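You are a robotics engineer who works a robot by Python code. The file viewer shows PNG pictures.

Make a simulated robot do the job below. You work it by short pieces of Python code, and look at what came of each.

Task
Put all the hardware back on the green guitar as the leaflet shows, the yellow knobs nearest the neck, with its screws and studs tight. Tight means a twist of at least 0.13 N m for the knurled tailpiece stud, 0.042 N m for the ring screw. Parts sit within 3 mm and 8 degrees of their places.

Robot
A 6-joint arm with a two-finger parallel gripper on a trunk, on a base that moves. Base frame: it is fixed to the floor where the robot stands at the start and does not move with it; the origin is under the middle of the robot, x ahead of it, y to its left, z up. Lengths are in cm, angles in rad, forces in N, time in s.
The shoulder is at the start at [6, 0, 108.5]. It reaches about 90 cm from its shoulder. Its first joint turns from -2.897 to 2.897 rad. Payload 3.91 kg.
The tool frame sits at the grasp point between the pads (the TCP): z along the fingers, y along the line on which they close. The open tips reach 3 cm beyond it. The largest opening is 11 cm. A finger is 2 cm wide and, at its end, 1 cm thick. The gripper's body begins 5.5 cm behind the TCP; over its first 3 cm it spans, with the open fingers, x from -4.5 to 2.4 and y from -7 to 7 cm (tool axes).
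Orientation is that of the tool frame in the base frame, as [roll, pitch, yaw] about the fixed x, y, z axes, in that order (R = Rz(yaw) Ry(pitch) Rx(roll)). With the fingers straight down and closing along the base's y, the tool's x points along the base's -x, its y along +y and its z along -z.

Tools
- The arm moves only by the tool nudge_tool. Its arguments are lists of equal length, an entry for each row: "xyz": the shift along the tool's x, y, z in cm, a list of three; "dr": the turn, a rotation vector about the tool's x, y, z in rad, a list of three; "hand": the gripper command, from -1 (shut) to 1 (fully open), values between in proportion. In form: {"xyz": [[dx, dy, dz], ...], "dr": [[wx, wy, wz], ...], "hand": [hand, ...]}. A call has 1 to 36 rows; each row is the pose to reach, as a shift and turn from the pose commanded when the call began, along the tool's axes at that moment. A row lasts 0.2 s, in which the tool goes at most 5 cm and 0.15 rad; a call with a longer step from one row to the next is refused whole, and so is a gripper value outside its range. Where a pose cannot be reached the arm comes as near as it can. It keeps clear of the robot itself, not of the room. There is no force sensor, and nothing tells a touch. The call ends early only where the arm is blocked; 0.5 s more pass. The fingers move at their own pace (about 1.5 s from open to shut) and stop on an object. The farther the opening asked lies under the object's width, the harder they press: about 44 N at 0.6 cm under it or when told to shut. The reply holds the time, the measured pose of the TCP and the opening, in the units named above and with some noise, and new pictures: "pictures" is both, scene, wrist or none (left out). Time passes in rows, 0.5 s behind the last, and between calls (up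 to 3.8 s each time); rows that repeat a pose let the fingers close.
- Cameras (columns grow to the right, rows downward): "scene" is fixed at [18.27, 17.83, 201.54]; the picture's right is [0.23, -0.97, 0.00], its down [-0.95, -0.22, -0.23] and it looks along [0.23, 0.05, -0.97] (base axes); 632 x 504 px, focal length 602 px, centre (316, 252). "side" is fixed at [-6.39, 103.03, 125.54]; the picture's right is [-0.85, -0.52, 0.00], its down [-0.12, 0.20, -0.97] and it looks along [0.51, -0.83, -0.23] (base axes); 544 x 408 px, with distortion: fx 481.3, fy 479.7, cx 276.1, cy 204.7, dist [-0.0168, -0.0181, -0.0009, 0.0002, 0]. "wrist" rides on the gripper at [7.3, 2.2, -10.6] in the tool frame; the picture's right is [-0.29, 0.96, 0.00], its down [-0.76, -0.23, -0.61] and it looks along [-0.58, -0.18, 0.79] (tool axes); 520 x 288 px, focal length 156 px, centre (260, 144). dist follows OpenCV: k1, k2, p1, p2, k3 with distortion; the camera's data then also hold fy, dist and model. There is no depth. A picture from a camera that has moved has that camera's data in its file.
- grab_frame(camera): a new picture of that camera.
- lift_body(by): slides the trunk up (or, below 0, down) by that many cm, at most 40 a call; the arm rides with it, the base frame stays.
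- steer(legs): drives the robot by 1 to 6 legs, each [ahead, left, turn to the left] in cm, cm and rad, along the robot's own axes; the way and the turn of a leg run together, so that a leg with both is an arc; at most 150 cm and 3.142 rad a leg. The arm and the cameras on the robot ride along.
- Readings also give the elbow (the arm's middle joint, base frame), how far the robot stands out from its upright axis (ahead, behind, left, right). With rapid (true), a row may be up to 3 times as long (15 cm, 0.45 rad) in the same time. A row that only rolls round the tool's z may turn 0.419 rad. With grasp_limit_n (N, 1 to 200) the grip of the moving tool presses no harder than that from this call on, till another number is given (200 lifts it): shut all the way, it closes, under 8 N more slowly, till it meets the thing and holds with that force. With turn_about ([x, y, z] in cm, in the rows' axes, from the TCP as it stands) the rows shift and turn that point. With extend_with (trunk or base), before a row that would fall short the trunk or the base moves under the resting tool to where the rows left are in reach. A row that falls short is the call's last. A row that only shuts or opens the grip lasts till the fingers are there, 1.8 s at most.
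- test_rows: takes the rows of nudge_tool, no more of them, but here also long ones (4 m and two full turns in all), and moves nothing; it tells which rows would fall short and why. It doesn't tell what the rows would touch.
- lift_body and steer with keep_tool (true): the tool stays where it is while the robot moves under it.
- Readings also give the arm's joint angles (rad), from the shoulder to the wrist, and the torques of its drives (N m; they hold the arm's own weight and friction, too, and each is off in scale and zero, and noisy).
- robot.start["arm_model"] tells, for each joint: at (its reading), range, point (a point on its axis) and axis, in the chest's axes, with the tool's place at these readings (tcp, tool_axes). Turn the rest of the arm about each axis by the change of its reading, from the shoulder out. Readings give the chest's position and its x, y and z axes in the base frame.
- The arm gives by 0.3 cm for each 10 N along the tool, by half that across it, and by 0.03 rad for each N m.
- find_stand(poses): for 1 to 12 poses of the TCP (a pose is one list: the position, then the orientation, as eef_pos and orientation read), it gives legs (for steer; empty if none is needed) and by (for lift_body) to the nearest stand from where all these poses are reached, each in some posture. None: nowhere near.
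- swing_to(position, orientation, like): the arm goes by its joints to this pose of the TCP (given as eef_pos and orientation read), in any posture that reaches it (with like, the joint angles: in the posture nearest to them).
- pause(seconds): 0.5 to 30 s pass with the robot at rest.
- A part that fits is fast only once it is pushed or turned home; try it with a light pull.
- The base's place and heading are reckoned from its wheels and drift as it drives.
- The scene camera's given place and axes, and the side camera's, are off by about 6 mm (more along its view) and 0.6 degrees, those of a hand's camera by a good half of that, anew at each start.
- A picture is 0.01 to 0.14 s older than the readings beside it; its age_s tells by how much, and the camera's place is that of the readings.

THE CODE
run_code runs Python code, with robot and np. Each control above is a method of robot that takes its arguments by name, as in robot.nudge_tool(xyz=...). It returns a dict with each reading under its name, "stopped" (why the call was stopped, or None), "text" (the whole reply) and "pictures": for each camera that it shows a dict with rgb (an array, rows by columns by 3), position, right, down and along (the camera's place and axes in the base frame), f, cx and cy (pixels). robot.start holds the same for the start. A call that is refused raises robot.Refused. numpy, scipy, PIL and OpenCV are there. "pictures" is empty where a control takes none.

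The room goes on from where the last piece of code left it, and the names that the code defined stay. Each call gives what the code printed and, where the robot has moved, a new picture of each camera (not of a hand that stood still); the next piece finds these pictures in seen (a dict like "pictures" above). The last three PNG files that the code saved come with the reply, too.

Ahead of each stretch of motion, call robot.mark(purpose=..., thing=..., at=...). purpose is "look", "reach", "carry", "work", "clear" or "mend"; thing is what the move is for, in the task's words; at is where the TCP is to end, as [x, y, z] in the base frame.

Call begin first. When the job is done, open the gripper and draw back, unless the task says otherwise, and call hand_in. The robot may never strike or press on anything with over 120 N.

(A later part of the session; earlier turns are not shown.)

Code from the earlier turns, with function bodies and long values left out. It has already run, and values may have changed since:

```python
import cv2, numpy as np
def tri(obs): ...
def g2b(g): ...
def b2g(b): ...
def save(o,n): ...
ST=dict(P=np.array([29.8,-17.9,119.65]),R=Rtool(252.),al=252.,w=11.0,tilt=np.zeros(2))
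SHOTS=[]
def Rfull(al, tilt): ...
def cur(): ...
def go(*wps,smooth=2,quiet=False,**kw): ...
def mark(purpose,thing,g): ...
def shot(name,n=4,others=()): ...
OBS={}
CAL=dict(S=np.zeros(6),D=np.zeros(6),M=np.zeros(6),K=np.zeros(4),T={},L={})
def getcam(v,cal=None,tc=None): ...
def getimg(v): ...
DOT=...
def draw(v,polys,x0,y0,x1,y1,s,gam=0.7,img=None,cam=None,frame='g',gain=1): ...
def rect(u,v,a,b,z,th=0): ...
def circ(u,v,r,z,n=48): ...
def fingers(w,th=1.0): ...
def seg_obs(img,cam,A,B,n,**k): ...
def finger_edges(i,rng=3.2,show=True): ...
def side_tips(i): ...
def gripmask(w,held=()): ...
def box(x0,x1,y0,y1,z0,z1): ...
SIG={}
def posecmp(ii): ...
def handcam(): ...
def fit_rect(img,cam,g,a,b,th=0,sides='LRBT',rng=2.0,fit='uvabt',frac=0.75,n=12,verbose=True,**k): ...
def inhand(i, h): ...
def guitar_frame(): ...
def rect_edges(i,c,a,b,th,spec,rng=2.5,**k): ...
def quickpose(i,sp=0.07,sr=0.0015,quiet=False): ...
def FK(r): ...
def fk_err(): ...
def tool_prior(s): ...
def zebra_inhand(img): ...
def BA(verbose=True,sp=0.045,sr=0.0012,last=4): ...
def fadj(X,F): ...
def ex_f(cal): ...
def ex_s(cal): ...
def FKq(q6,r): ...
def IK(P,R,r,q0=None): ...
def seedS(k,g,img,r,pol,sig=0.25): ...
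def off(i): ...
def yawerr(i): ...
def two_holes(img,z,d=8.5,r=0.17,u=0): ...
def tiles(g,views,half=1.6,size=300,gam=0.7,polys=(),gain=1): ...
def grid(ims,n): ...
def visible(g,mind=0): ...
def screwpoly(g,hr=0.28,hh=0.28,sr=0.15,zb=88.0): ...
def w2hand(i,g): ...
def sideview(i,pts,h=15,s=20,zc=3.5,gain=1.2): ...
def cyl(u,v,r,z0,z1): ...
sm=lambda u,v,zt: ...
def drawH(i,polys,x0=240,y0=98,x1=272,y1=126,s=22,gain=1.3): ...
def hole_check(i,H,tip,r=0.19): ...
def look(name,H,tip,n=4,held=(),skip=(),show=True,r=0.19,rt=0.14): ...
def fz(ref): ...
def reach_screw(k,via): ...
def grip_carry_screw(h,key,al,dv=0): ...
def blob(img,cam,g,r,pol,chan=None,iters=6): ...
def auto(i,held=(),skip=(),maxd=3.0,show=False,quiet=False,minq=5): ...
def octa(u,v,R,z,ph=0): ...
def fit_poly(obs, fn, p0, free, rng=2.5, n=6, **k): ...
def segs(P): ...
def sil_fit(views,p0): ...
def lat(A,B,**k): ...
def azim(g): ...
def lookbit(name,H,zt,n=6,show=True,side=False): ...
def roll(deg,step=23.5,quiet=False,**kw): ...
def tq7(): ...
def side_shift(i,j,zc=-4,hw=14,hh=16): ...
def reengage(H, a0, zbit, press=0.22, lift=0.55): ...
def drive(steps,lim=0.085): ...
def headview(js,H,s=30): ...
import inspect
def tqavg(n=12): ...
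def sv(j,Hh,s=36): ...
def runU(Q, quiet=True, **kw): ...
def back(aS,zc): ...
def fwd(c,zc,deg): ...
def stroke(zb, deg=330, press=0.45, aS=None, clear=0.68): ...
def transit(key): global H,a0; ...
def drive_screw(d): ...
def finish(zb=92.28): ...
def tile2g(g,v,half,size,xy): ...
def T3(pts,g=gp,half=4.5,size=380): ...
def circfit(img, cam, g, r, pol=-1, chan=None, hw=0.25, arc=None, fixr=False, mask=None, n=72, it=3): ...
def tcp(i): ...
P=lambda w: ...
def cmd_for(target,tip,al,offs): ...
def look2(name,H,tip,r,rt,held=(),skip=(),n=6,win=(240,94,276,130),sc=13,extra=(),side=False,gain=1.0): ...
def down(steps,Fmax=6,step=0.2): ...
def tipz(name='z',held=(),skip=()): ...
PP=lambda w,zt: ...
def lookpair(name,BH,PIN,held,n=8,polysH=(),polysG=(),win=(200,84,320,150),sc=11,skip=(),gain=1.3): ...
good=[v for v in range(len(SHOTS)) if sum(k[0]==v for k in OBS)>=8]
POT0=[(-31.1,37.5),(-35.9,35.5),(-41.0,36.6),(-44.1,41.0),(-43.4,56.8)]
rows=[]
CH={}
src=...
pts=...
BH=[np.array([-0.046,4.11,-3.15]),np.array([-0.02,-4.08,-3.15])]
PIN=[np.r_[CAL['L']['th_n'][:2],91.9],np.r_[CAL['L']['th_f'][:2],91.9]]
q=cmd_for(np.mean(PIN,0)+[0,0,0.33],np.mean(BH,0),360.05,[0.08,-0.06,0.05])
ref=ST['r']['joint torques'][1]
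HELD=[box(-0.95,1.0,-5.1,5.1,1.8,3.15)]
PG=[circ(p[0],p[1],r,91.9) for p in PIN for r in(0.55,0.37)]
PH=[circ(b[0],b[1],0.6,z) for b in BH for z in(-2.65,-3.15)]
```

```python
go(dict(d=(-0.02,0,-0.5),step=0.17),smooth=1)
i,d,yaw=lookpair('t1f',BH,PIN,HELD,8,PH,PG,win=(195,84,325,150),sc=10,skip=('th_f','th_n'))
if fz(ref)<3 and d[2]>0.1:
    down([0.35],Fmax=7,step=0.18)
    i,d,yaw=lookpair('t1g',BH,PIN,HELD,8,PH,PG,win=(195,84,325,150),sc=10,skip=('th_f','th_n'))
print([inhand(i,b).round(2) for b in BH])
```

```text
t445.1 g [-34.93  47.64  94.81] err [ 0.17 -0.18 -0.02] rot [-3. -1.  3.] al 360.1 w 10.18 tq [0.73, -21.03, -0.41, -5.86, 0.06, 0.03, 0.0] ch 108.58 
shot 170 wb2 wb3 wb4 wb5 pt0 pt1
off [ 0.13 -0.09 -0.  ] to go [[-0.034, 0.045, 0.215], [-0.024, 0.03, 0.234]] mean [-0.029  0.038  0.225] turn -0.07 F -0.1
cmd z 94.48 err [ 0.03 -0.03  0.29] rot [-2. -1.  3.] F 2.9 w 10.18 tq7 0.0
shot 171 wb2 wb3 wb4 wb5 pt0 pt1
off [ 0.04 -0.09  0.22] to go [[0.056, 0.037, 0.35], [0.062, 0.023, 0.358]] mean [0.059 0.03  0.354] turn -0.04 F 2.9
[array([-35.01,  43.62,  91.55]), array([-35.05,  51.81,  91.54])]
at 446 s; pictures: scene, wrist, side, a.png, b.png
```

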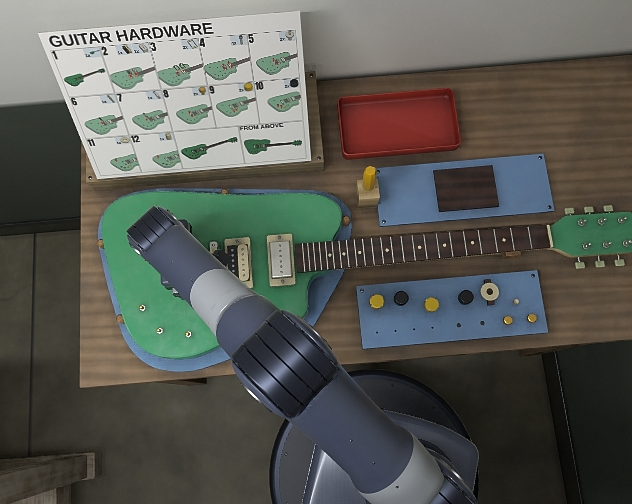

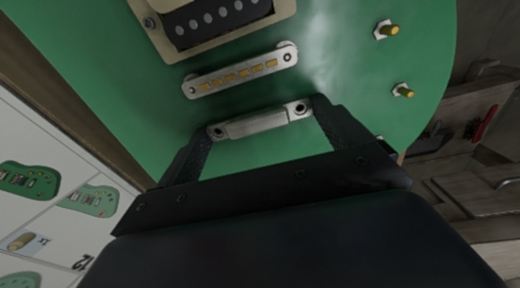

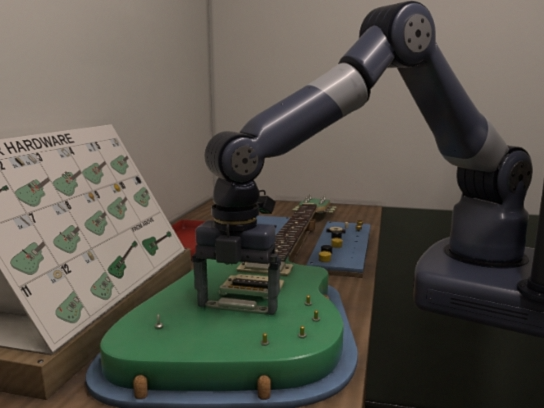

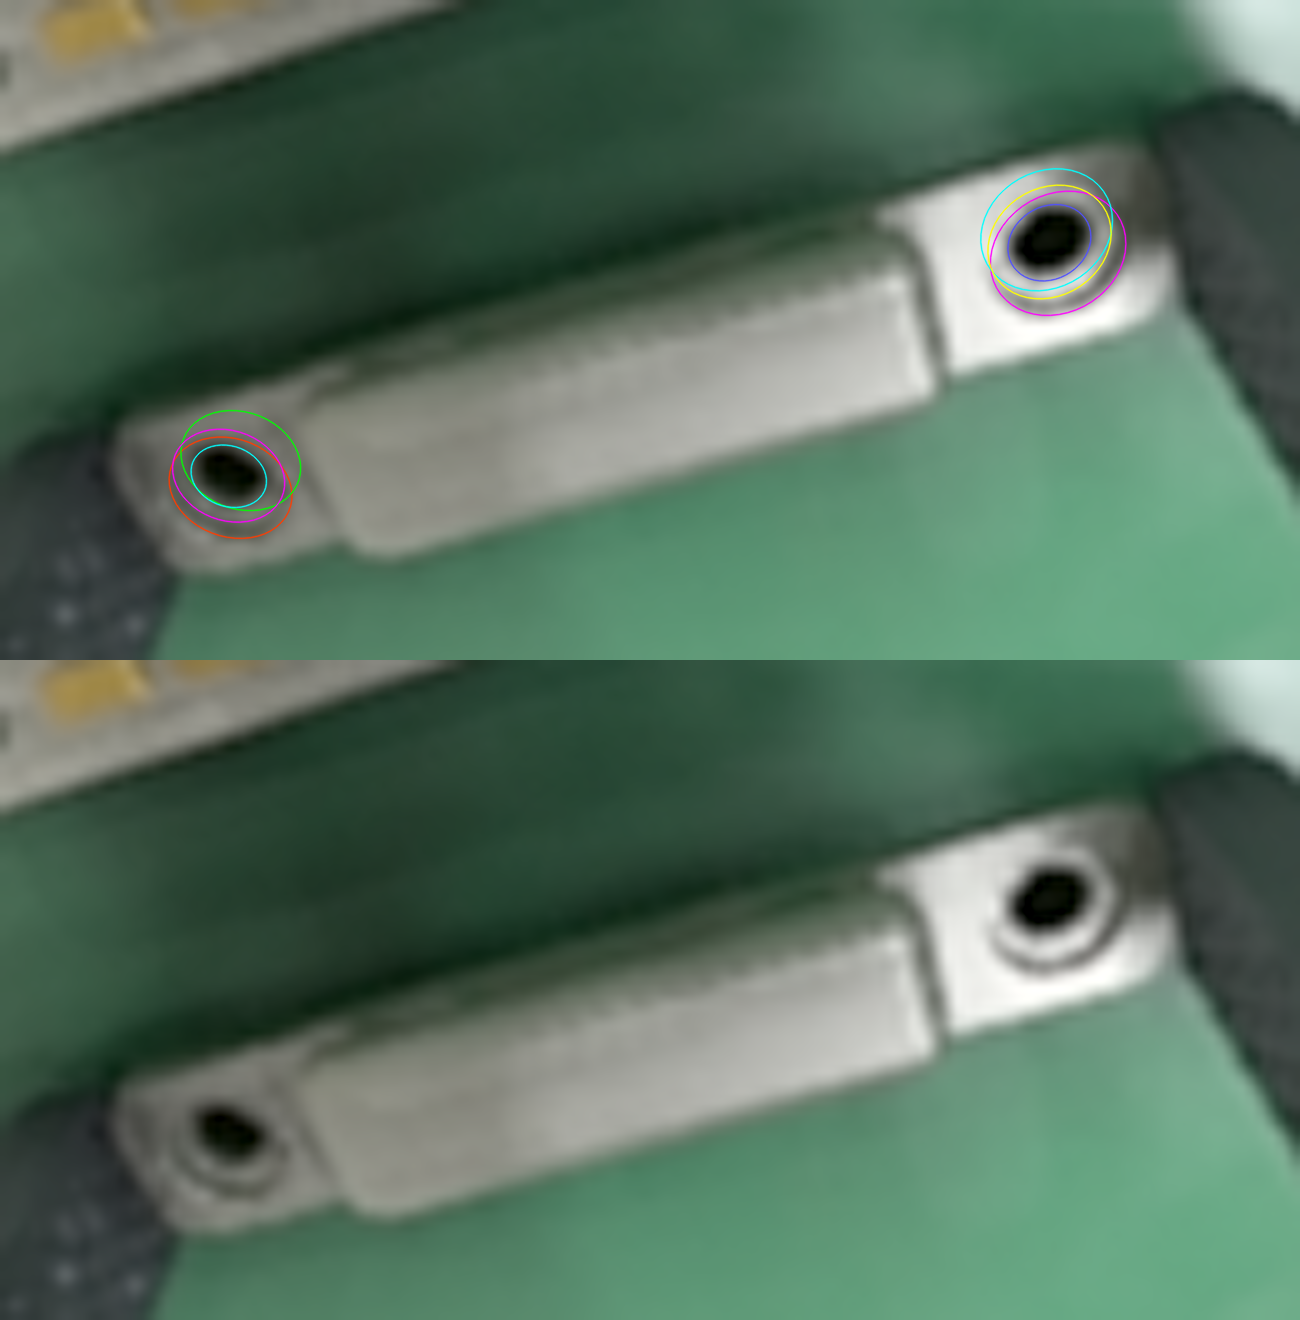

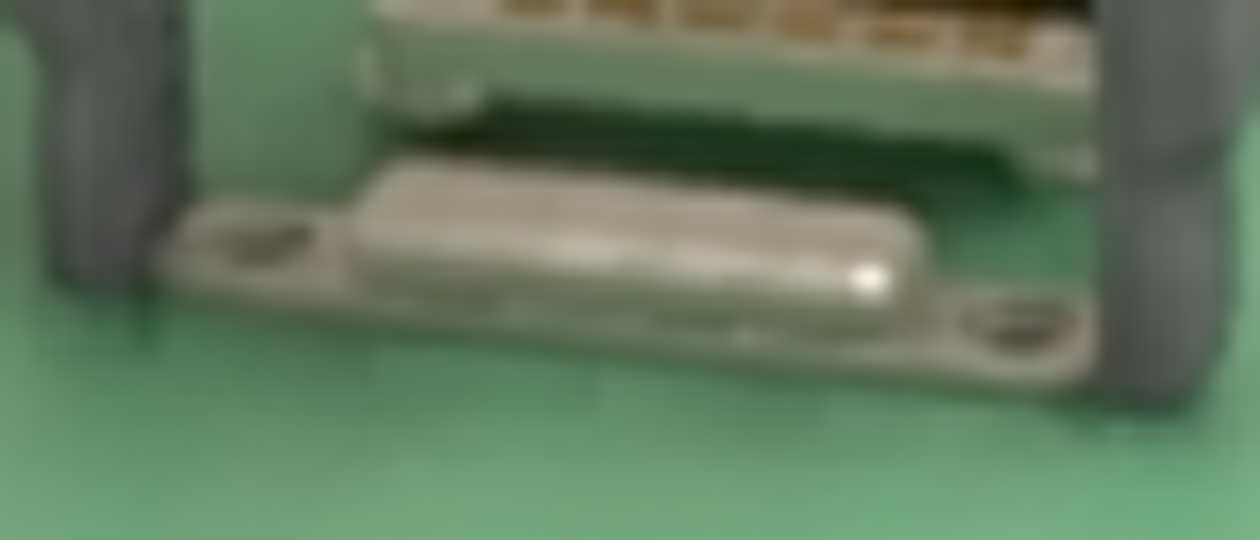

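```python
g=np.array([23.36,33.3,89.0]);vs=sorted(visible(g),key=lambda a:-a[1]);print(vs[:16])
g2=np.array([27.89,33.35,89.0]);print(sorted(visible(g2),key=lambda a:-a[1])[:16])
vv=[151,152,138,159,168,12,157,167,91,'D']
PL=[circ(g[0],g[1],0.8,89.25),circ(g[0],g[1],0.8,88.65),circ(g[0],g[1],0.35,87.98)]
T=tiles(g,vv,1.8,300,polys=PL,gain=1.4);T2=tiles(g,vv,1.8,300,gain=1.4)
save(np.vstack([np.hstack(T[:5]),np.hstack(T2[:5]),np.hstack(T[5:]),np.hstack(T2[5:])]),'a.png')
for v in (150,151,152,136,137,138,'S'):
    for w in (g,g2):
        if v=='S' or v in dict(visible(w)): print(v,circfit(getimg(v),getcam(v),[w[0],w[1],89.2],0.8,chan=[1,0,-1]),end=' | ')
    print()
```

```text
[(151, 12.8), (138, 12.3), (150, 11.7), (152, 10.2), (168, 8.6), (123, 5.7), (122, 5.6), (125, 5.6), (127, 5.6), (129, 5.6), (1, 5.2), (91, 5.2), (67, 5.1), (68, 5.1), (71, 5.1), (72, 5.1)]
[(152, 12.3), (67, 5.2), (68, 5.2), (72, 5.2), (75, 5.2), (78, 5.2), (79, 5.2), (66, 5.1), (71, 5.1), (74, 5.1), (90, 4.9), (91, 4.9), (1, 4.8), (94, 4.6), (96, 4.6), (98, 4.6)]
150 (array([23.4124, 33.309 , 89.2   ]), np.float64(0.8285218971186215)) | 
151 (array([23.4163, 33.3063, 89.2   ]), np.float64(0.8400038708801869)) | 
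152 (array([23.4024, 33.3207, 89.2   ]), np.float64(0.8438805363596832)) | 152 (array([27.9352, 33.349 , 89.2   ]), np.float64(0.8305648584619292)) | 


138 (array([23.423 , 33.3147, 89.2   ]), np.float64(0.8279009570464552)) | 
S (array([23.4143, 33.3198, 89.2   ]), np.float64(0.813572237310355)) | S (array([27.9203, 33.3395, 89.2   ]), np.float64(0.8222227872079315)) |
at 446 s; pictures: a.png
```

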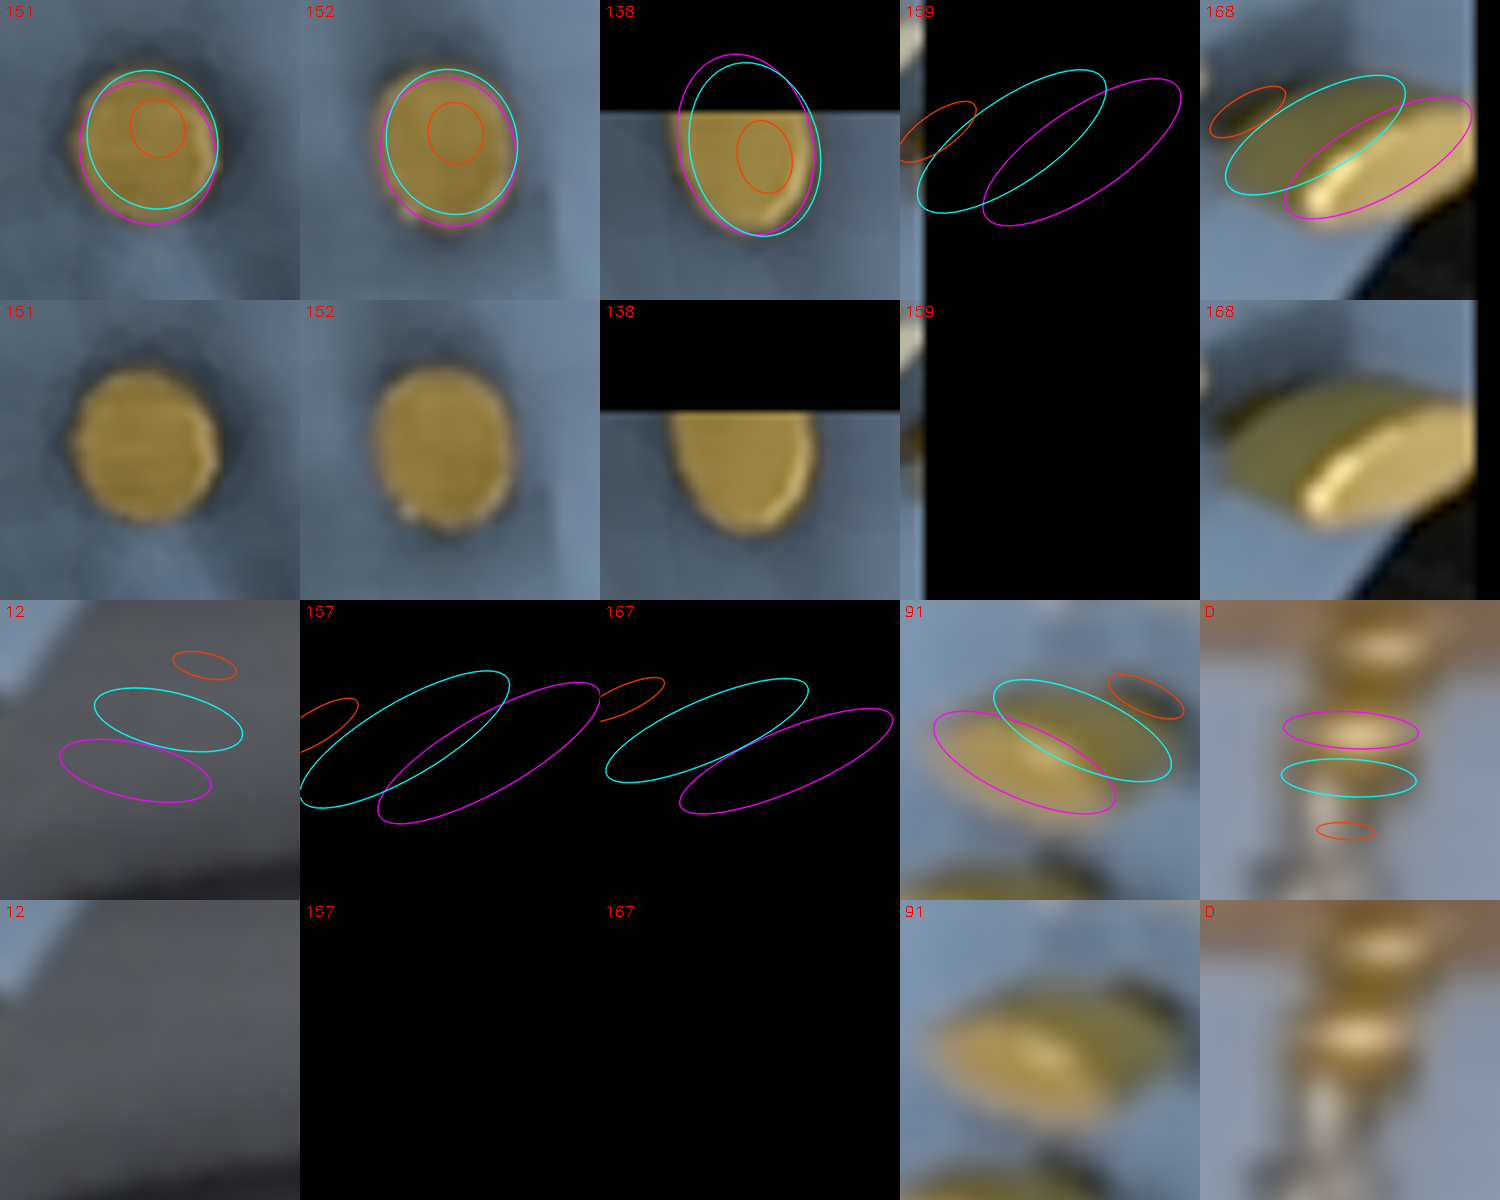

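```python
c0=np.array([33.62,60.85]);z0=86.74
def tp_polys(c0,z0,he=0.5,hb=1.2,L=5.8):
    return [rect(c0[0],c0[1],1.8,10.2,z0),rect(c0[0],c0[1],1.8,10.2,z0+he),rect(c0[0],c0[1],1.8,L,z0+hb)]
T=tiles([33.62,58,87.5],[63,65,134,166],2.6,375,polys=tp_polys(c0,z0),gain=1.3);T2=tiles([33.62,58,87.5],[63,65,134,166],2.6,375,gain=1.3)
s=shot('t1h',40,('side',));c1=np.array([-35.02,47.72])
uv=getcam('D').proj(g2b([c1[0],c1[1],92.2])).astype(int)
D1=draw('D',tp_polys(c1,91.6),uv[0]-42,uv[1]-14,uv[0]+42,uv[1]+14,18,img=s['side'],gain=1.5)[:,:1500]
D2=draw('D',[],uv[0]-42,uv[1]-14,uv[0]+42,uv[1]+14,18,img=s['side'],gain=1.5)[:,:1500]
save(np.vstack([np.hstack(T),np.hstack(T2)]),'a.png');save(np.vstack([D1,D2]),'b.png')
g=np.array([23.41,33.31,89.0]);PL=[circ(g[0],g[1],0.83,89.35),circ(g[0],g[1],0.83,88.65),circ(g[0],g[1],0.35,87.98)]
vv=[168,123,91,68];T=tiles(g,vv,1.6,300,polys=PL,gain=1.5);T2=tiles(g,vv,1.6,300,gain=1.5)
uv=getcam('D').proj(g2b(g)).astype(int)
T.append(draw('D',PL,uv[0]-10,uv[1]-12,uv[0]+10,uv[1]+8,15,img=s['side'],gain=1.5));T2.append(draw('D',[],uv[0]-10,uv[1]-12,uv[0]+10,uv[1]+8,15,img=s['side'],gain=1.5))
save(np.vstack([np.hstack(T),np.hstack(T2)]),'c.png')
```

```text
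at 446 s; pictures: a.png, b.png, c.png
```

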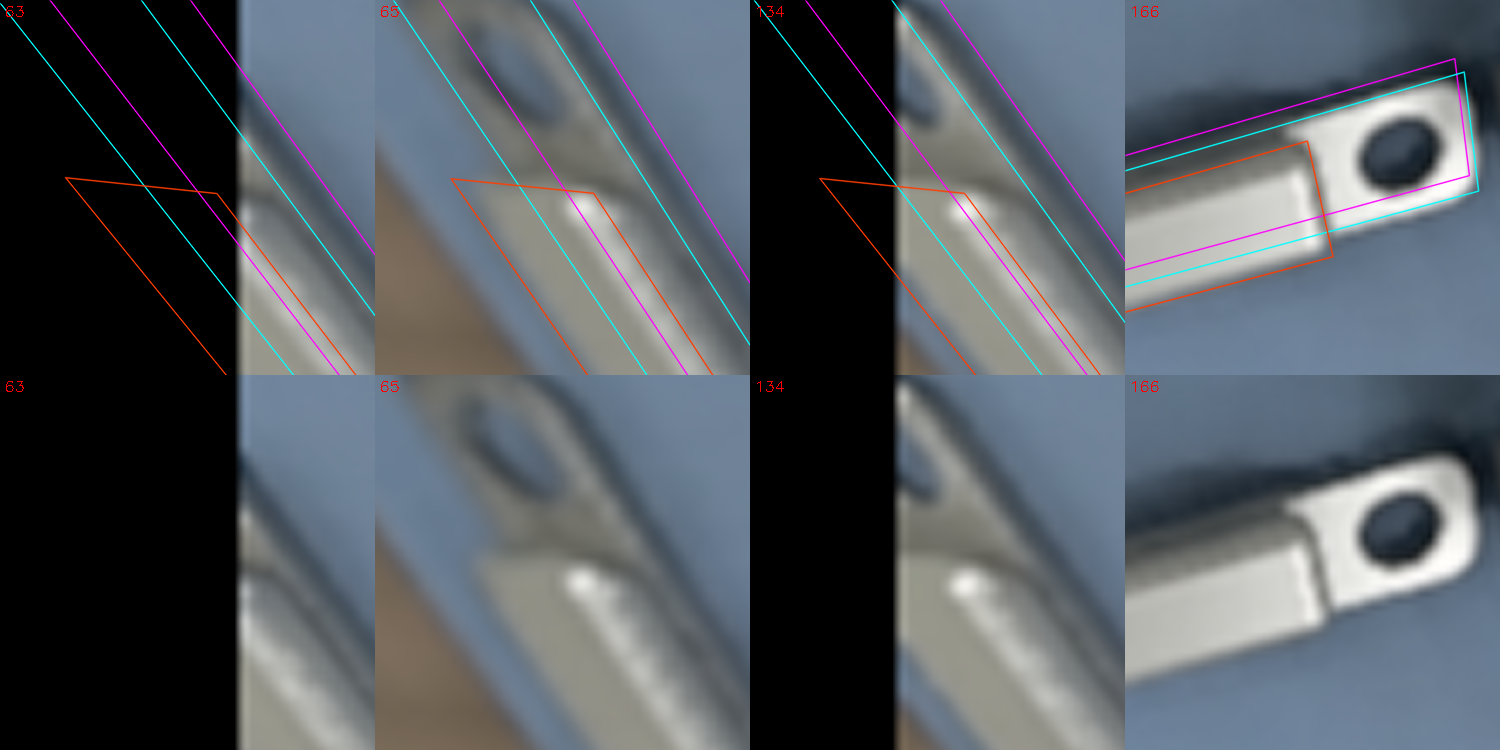

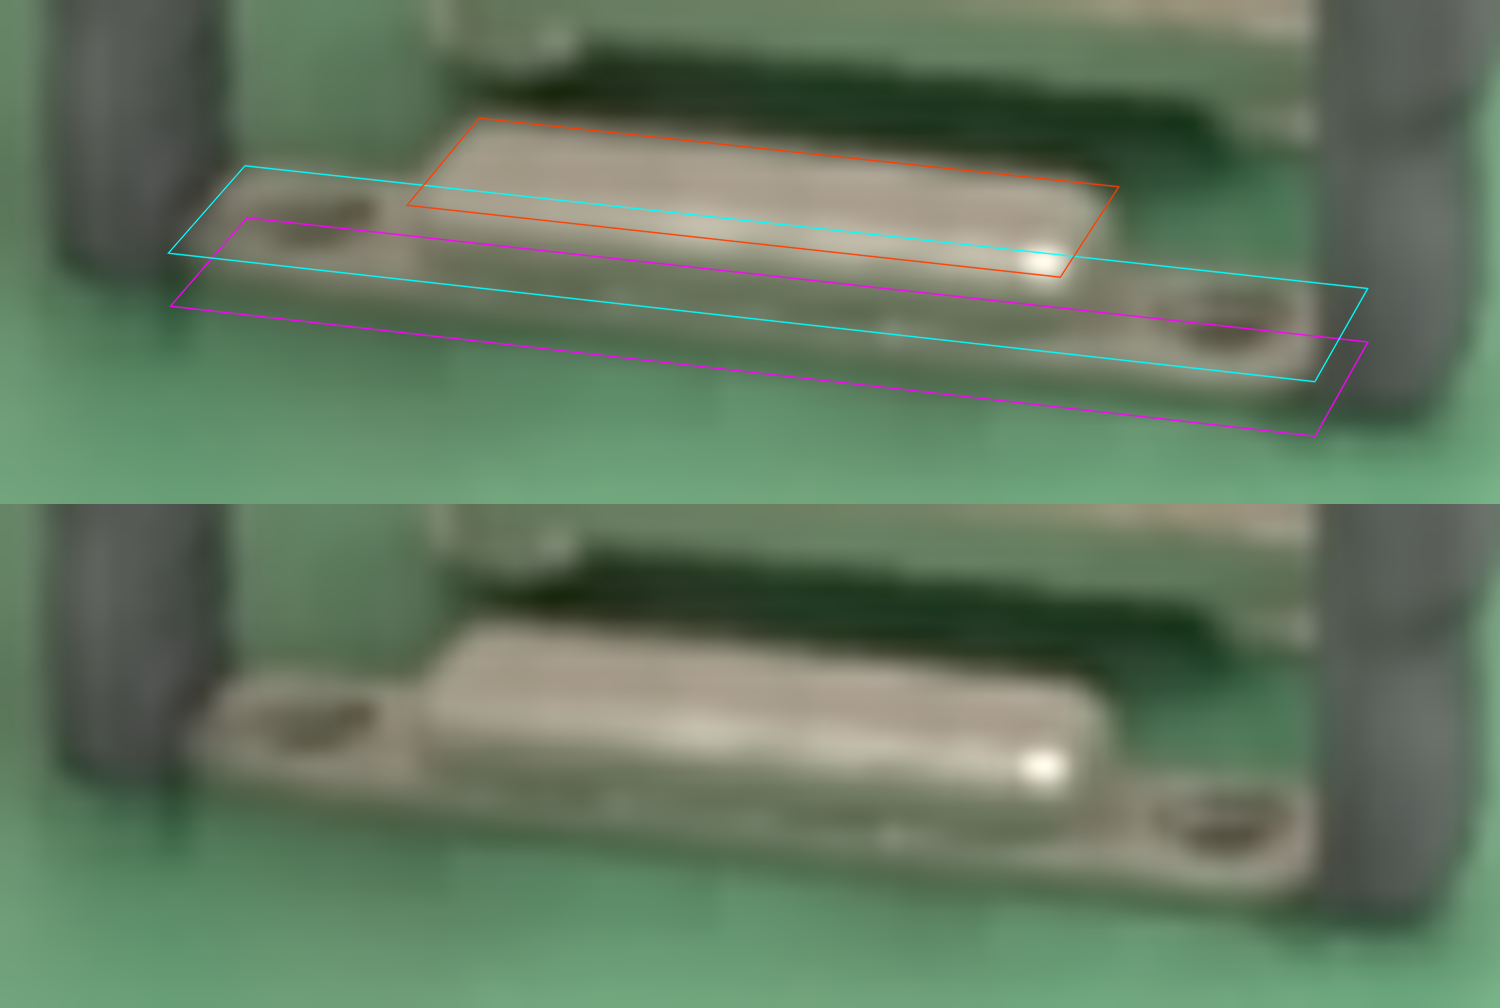

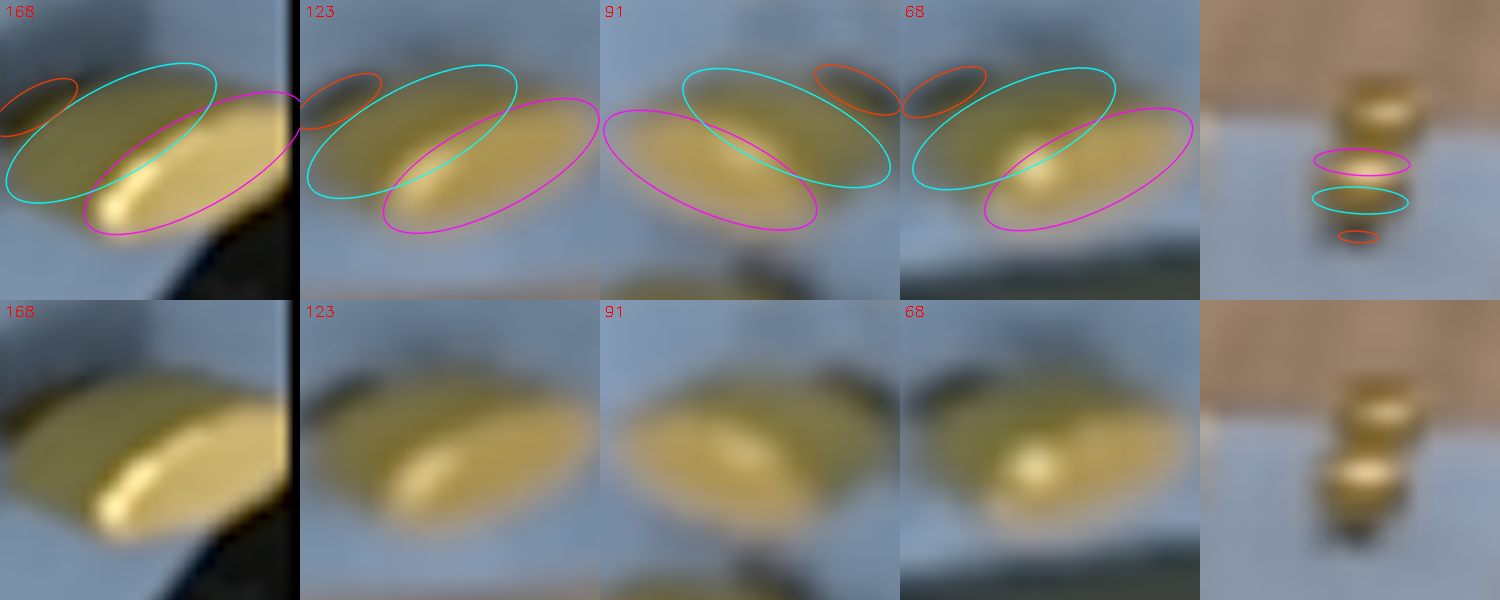

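```python
mark('clear','tailpiece',[-35,47.7,98.5])
go(dict(z=94.66),dict(w=11),dict(n=1),dict(z=95.6,step=0.5),dict(z=98.0,step=1.3),smooth=1,quiet=True);print(ST['r']['grip_width'])
s=shot('t1i',8,('side',));jp=len(SHOTS)-1;auto(jp);quickpose(jp,quiet=True)
SU=[np.array([23.41,33.31,89.35]),np.array([27.93,33.345,89.35])]
OX=0.72
mark('reach','tailpiece stud',SU[0]+[-OX,0,2.45])
go(dict(p=(-30,46.5,99.4),w=9),dict(p=(17,35,97.5),w=3.0,al=360),dict(p=(SU[0][0]-OX-0.05,33.38,94.6),n=2),dict(z=93.3,n=1))
s=shot('u1a',8,('side','scene'));i=len(SHOTS)-1;auto(i);quickpose(i,quiet=True)
g,r=circfit(getimg(i),getcam(i),SU[0]-[0,0,0.3],0.85,chan=[1,0,-1]);print(g,r,circfit.sg,'tips',inhand(i,[0,0,-3]).round(3),'off',off(i).round(2))
PL=[circ(g[0],g[1],0.82,89.35),circ(g[0],g[1],0.82,88.65),circ(g[0],g[1],0.35,87.98)]
save(np.hstack(tiles(g,[i],1.8,450,polys=PL,gain=1.3)+tiles(g,[i],1.8,450,gain=1.3)+tiles([-35,47.7,92.3],[jp],6,450,gain=1.2)),'a.png')
```

```text
11.0
shot 173 th_f th_n wb1 wb2 wb3 wb4 wb5 pt0 pt1
t452.6 g [22.71 33.27 93.28] err [ 0.07 -0.11 -0.02] rot [-2.  3.  4.] al 360.0 w 2.98 tq [0.6, -12.32, -0.28, -3.58, 0.02, -0.1, 0.04] ch 108.51 
shot 174 d7
[23.2701 33.3592 89.05  ] 0.81704419801163 0.018395928166413267 tips [22.675 33.401 90.363] off [0.04 0.02 0.06]
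at 453 s; pictures: scene, wrist, side, a.png
```

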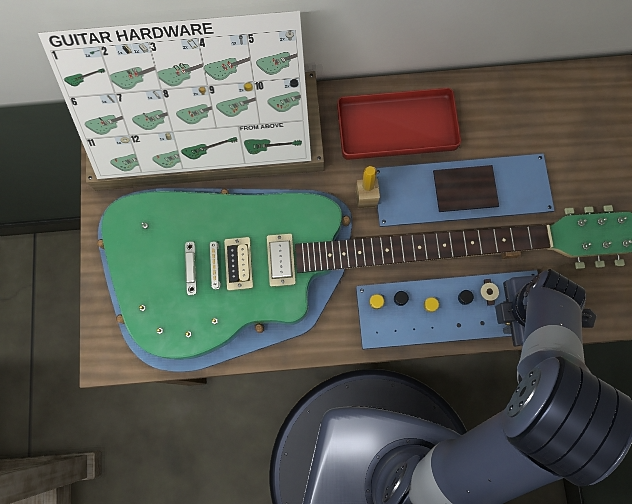

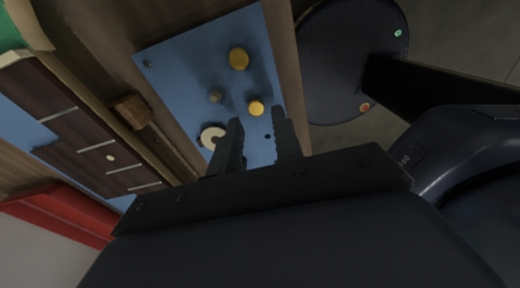

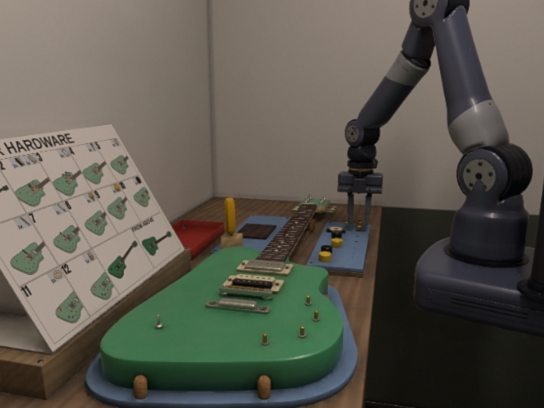

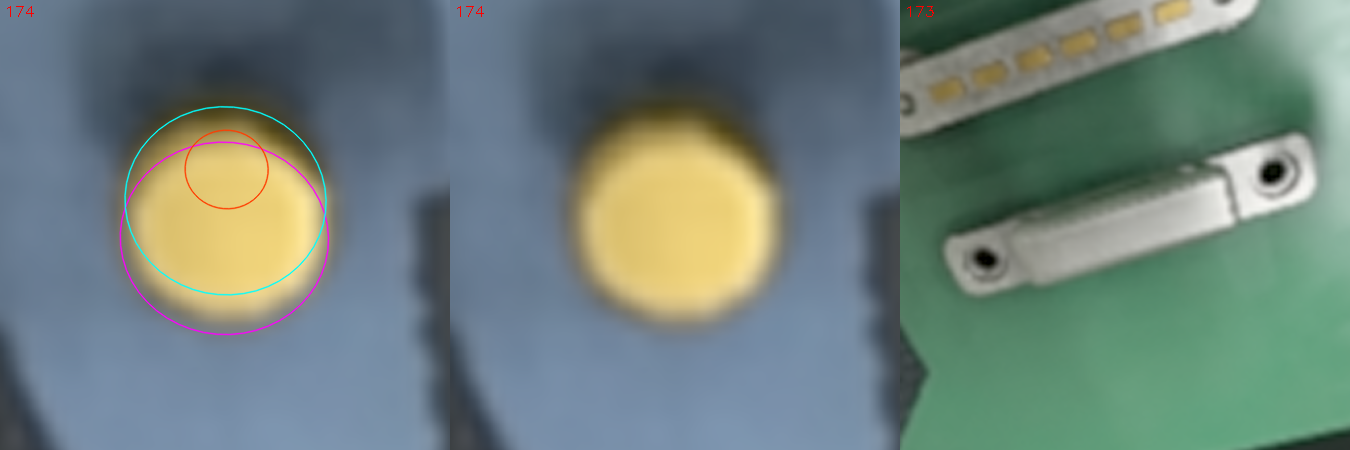

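```python
go(dict(uv=cur()[:2]+[0.0,-0.05],z=92.5,w=2.7,step=0.9),dict(z=91.76,w=2.4,step=0.7),quiet=True)
go(dict(w=0),smooth=1,grasp_limit_n=200)
s=shot('u1b',8,('side',));ib=len(SHOTS)-1;auto(ib);quickpose(ib,quiet=True);print(off(ib).round(2))
H=np.r_[CAL['L']['th_f'][:2],91.9]
mark('carry','tailpiece stud',[H[0],H[1],95.5])
go(dict(d=(0,0,0.6),step=0.3),dict(d=(0,0,3.6),step=1.2))
s=shot('u1c',24,('side',));i=len(SHOTS)-1;auto(i);quickpose(i,quiet=True);print(off(i).round(2))
for j in (ib,i): print(circfit(getimg(j),handcam(),[-OX,0,-2.52],0.78,chan=[1,0,-1],hw=0.2),circfit.sg)
g=[-OX,0]
PH=[circ(g[0],g[1],0.82,-2.47),circ(g[0],g[1],0.82,-3.17),circ(g[0],g[1],0.33,-4.6)]
save(np.hstack([drawH(ib,PH,238,92,274,128,13,gain=1.2),drawH(i,PH,238,92,274,128,13,gain=1.2),drawH(i,[],238,92,274,128,13,gain=1.2)]),'a.png')
t=inhand(i,[-OX,0,-3]);uv=getcam('D').proj(g2b(t)).astype(int)
save(draw('D',[[t+[0,1.0,z],t+[0,1.6,z]] for z in (0,-1,-2)],uv[0]-14,uv[1]-10,uv[0]+14,uv[1]+18,28,img=s['side'],gain=1.4),'b.png')
```

```text
t454.2 g [22.71 33.19 91.84] err [ 0.07 -0.14  0.08] rot [-5.  4.  6.] al 360.0 w 1.50 tq [0.75, -12.4, -0.43, -3.39, 0.03, -0.01, 0.06] ch 108.52 
shot 175 d7
[ 0.07 -0.03  0.05]
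t455.8 g [22.78 33.23 95.96] err [ 0.14 -0.1   0.  ] rot [-3.  4.  4.] al 360.0 w 1.47 tq [1.21, -11.65, -0.39, -4.26, 0.03, 0.12, -0.05] ch 108.51 
shot 176 d6 d7
[ 0.04 -0.05  0.01]
(array([-0.6772, -0.024 , -2.52  ]), np.float64(0.8003726323573386)) 0.03936873551533092
(array([-0.7288, -0.0036, -2.52  ]), np.float64(0.8207886733757112)) 0.07382406828357083
at 456 s; pictures: scene, wrist, side, a.png, b.png
```

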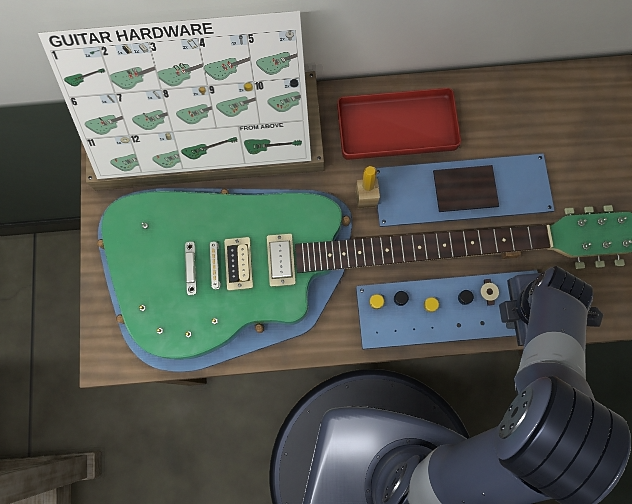

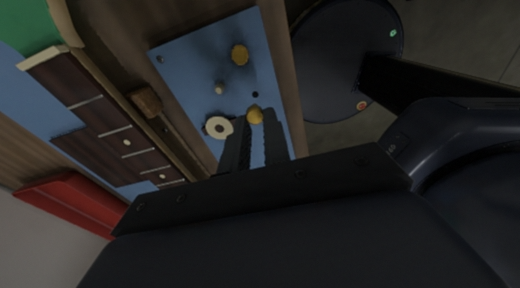

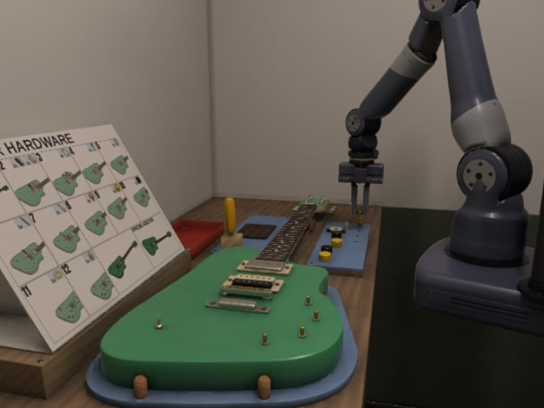

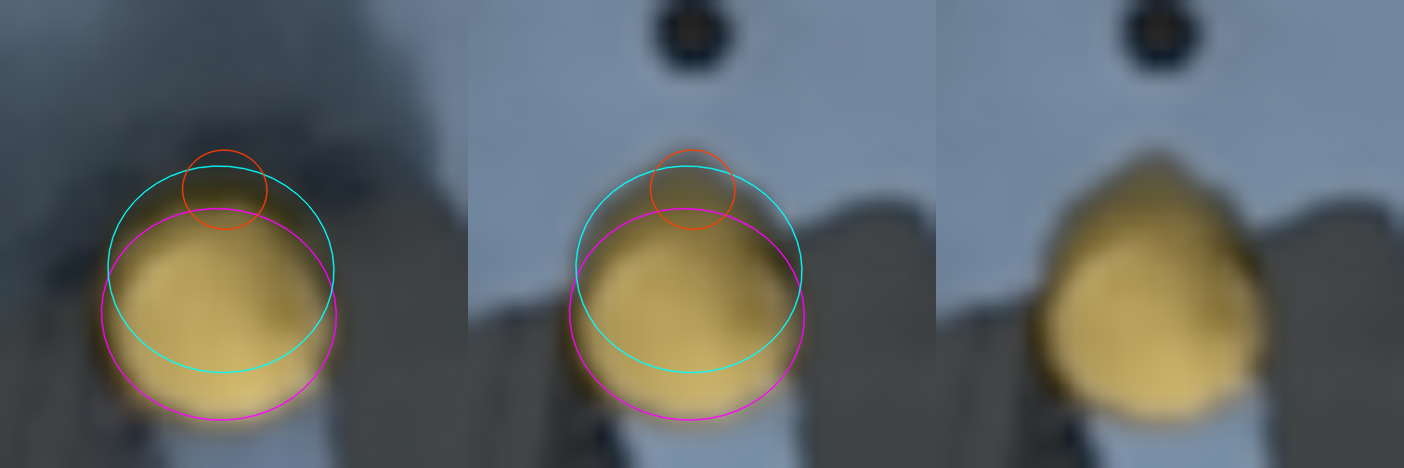

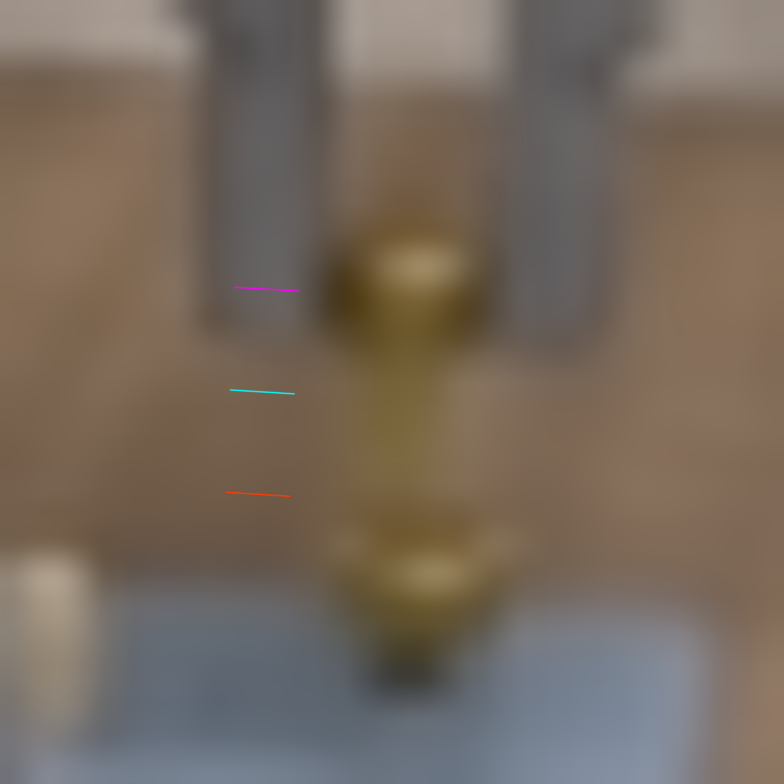

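```python
TIP=np.array([-0.70,0.0,-4.75])
A0=306
q=cmd_for(H+[0,0,0.4],TIP,A0,[0.09,-0.07,0.0]);print(q)
go(dict(p=(18,35.5,99.6),al=355),dict(p=(-31,51,100),al=A0),dict(p=q+[0,0,1.4],n=2),dict(p=q,n=2))
ref=ST['r']['joint torques'][1]
HELD=[box(-0.2,1.6,-0.85,0.85,2.4,4.8)]
i,d=look2('u1d',H,TIP,0.37,0.31,held=HELD,skip=('th_f',),side=True,win=(238,90,274,126))
```

```text
[-35.4862  52.473   97.05  ]
t460.6 g [-35.35  52.38  97.15] err [ 0.13 -0.09  0.1 ] rot [-3.  0.  0.] al 306.0 w 1.47 tq [1.25, -21.95, -0.3, -6.27, 0.15, -0.03, -0.01] ch 108.54 
shot 177 np5 wb2 wb3 wb4 wb5
off [ 0.15 -0.11  0.08] tip [-34.931  51.786  92.379] to go [-0.054  0.05  -0.479] F 0.0
at 461 s; pictures: scene, wrist, side, a.png
```

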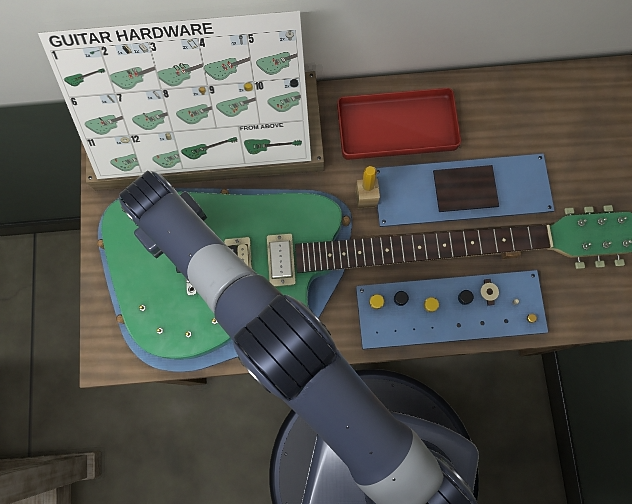

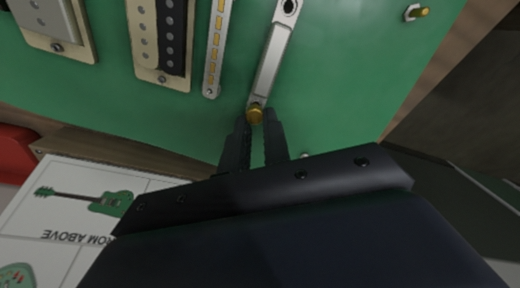

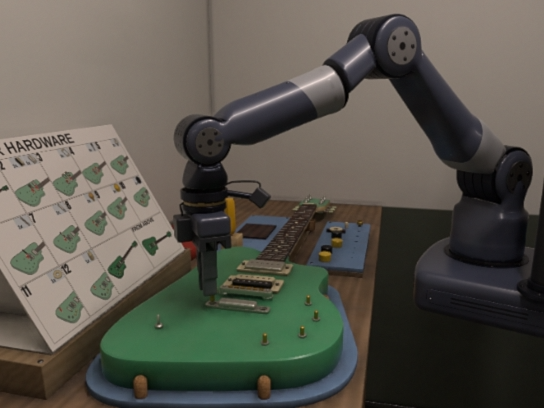

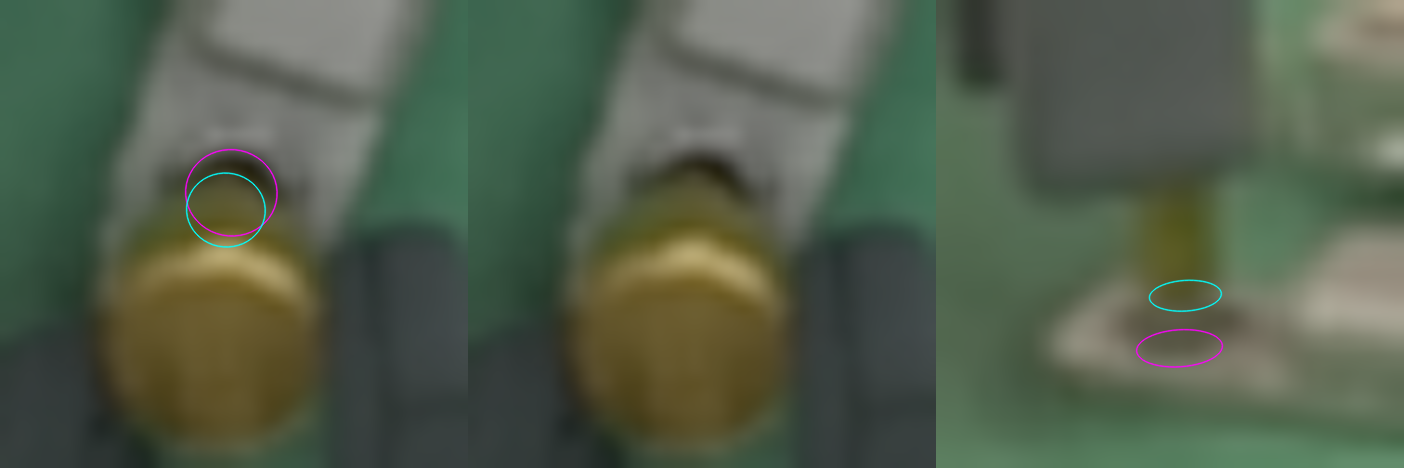

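```python
go(dict(d=(-0.03,0.025,-0.3)),smooth=1)
i,d=look2('u1e',H,TIP,0.37,0.31,held=HELD,skip=('th_f',),side=True,win=(238,90,274,126))
if np.hypot(*d[:2])<0.06:
    ok=down([0.4],Fmax=3.5)
    if ok: ok=down([0.3,0.25,0.25,0.25],Fmax=3.5)
    i,d=look2('u1f',H,TIP,0.37,0.31,held=HELD,skip=('th_f',),side=True,win=(238,90,274,126));print('fingertips',inhand(i,[0,0,-3]).round(2))
```

```text
t461.1 g [-35.27  52.33  96.88] err [ 0.25 -0.17  0.13] rot [-3.  0.  0.] al 306.0 w 1.47 tq [0.92, -22.11, -0.35, -6.2, 0.1, -0.04, 0.0] ch 108.54 
shot 178 np5 wb2 wb3 wb4 wb5
off [ 0.11 -0.05  0.09] tip [-35.     51.876  92.088] to go [ 0.016 -0.039 -0.188] F -0.3
cmd z 96.35 err [ 0.17 -0.15 -0.06] rot [-3.  0.  0.] F 0.5 w 1.47 tq7 0.01
cmd z 96.05 err [ 0.08 -0.19  0.07] rot [-3.  0.  0.] F 0.3 w 1.47 tq7 0.05
cmd z 95.80 err [ 0.11 -0.1   0.02] rot [-4.  2.  0.] F 1.8 w 1.47 tq7 0.04
cmd z 95.55 err [ 0.11 -0.1   0.27] rot [-4.  2.  0.] F 5.0 w 1.47 tq7 -0.05
shot 179 np5 wb2 wb3 wb4 wb5
off [ 0.1  -0.07  0.28] tip [-35.008  51.843  91.08 ] to go [ 0.023 -0.007  0.82 ] F 5.0
fingertips [-35.42  52.41  92.83]
at 464 s; pictures: scene, wrist, side, a.png
```

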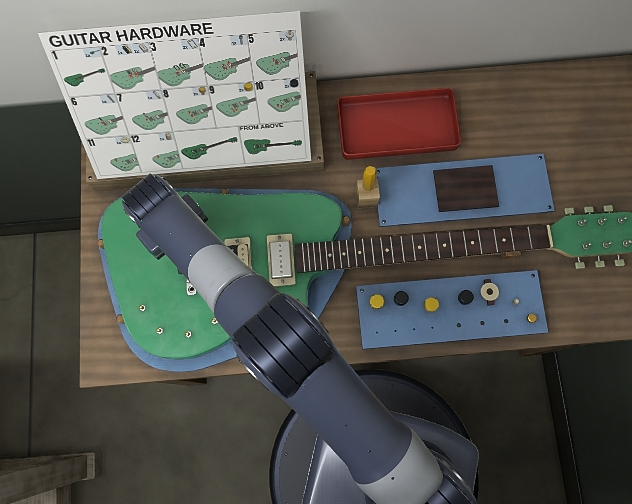

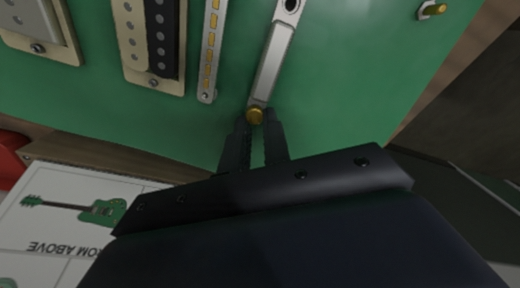

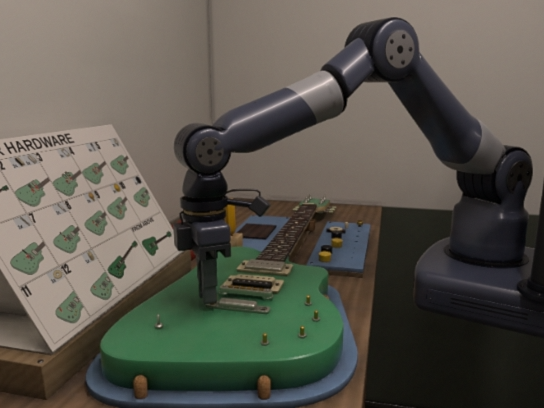

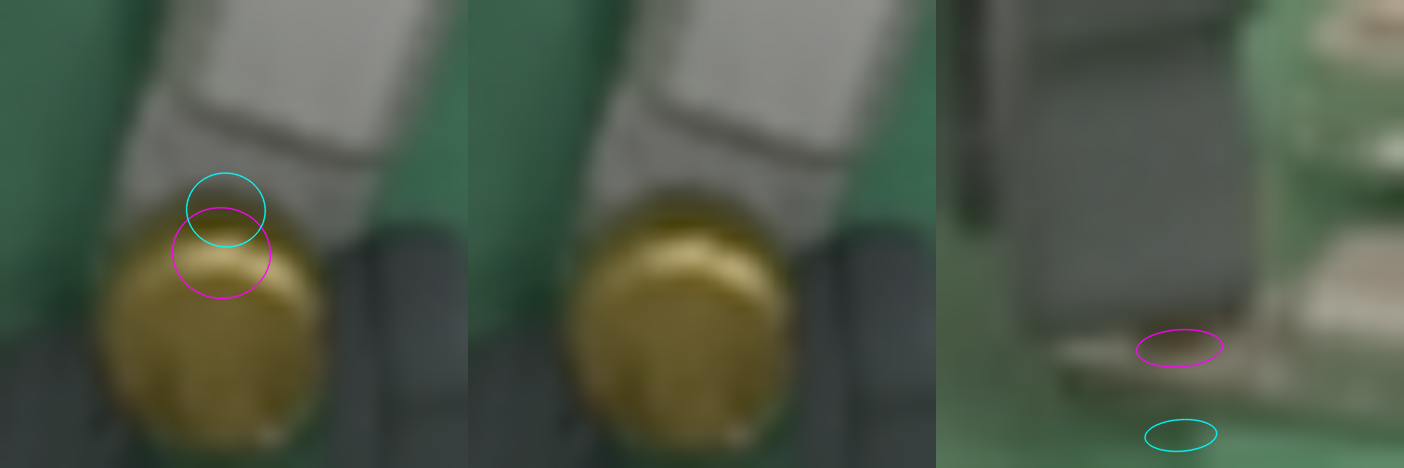

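```python
def tipvec(tip,al): return b2g(Rfull(al,np.zeros(2))@np.array([-tip[0],tip[1],0]))[:2]
def arc(S,tip,a1,a2,z1,z2,w,astep=8.4):
    n=int(np.ceil(abs(a2-a1)/astep));Q=[]
    for k in range(1,n+1):
        a=a1+(a2-a1)*k/n;Q.append(np.r_[S-tipvec(tip,a),z1+(z2-z1)*k/n,a,w,0,0])
    return Q
mark('work','tailpiece stud',[H[0],H[1],95.5])
S=cur()[:2]+tipvec(TIP,A0);print(S)
runU(arc(S,TIP,A0,234,95.55,95.53,0),quiet=False)
i,d=look2('u1g',H,TIP,0.37,0.31,held=HELD,skip=('th_f',),side=True,win=(238,90,274,126));print('fingertips',inhand(i,[0,0,-3]).round(2))
```

```text
[-35.1047  51.9316]
t465.8 g [-34.53  52.37  95.82] err [ 0.17 -0.13  0.29] rot [-2. -1.  2.] al 234.0 w 1.47 tq [0.86, -19.89, -0.39, -5.58, 0.21, -0.33, 0.03] ch 108.55 
shot 180 th_n np0 wb0 wb1 wb2 wb3 wb4 wb5 pt0 lev
off [ 0.17 -0.06  0.27] tip [-34.934  51.85   91.049] to go [-0.051 -0.013  0.851] F 3.5
fingertips [-34.52  52.42  92.8 ]
at 466 s; pictures: scene, wrist, side, a.png
```

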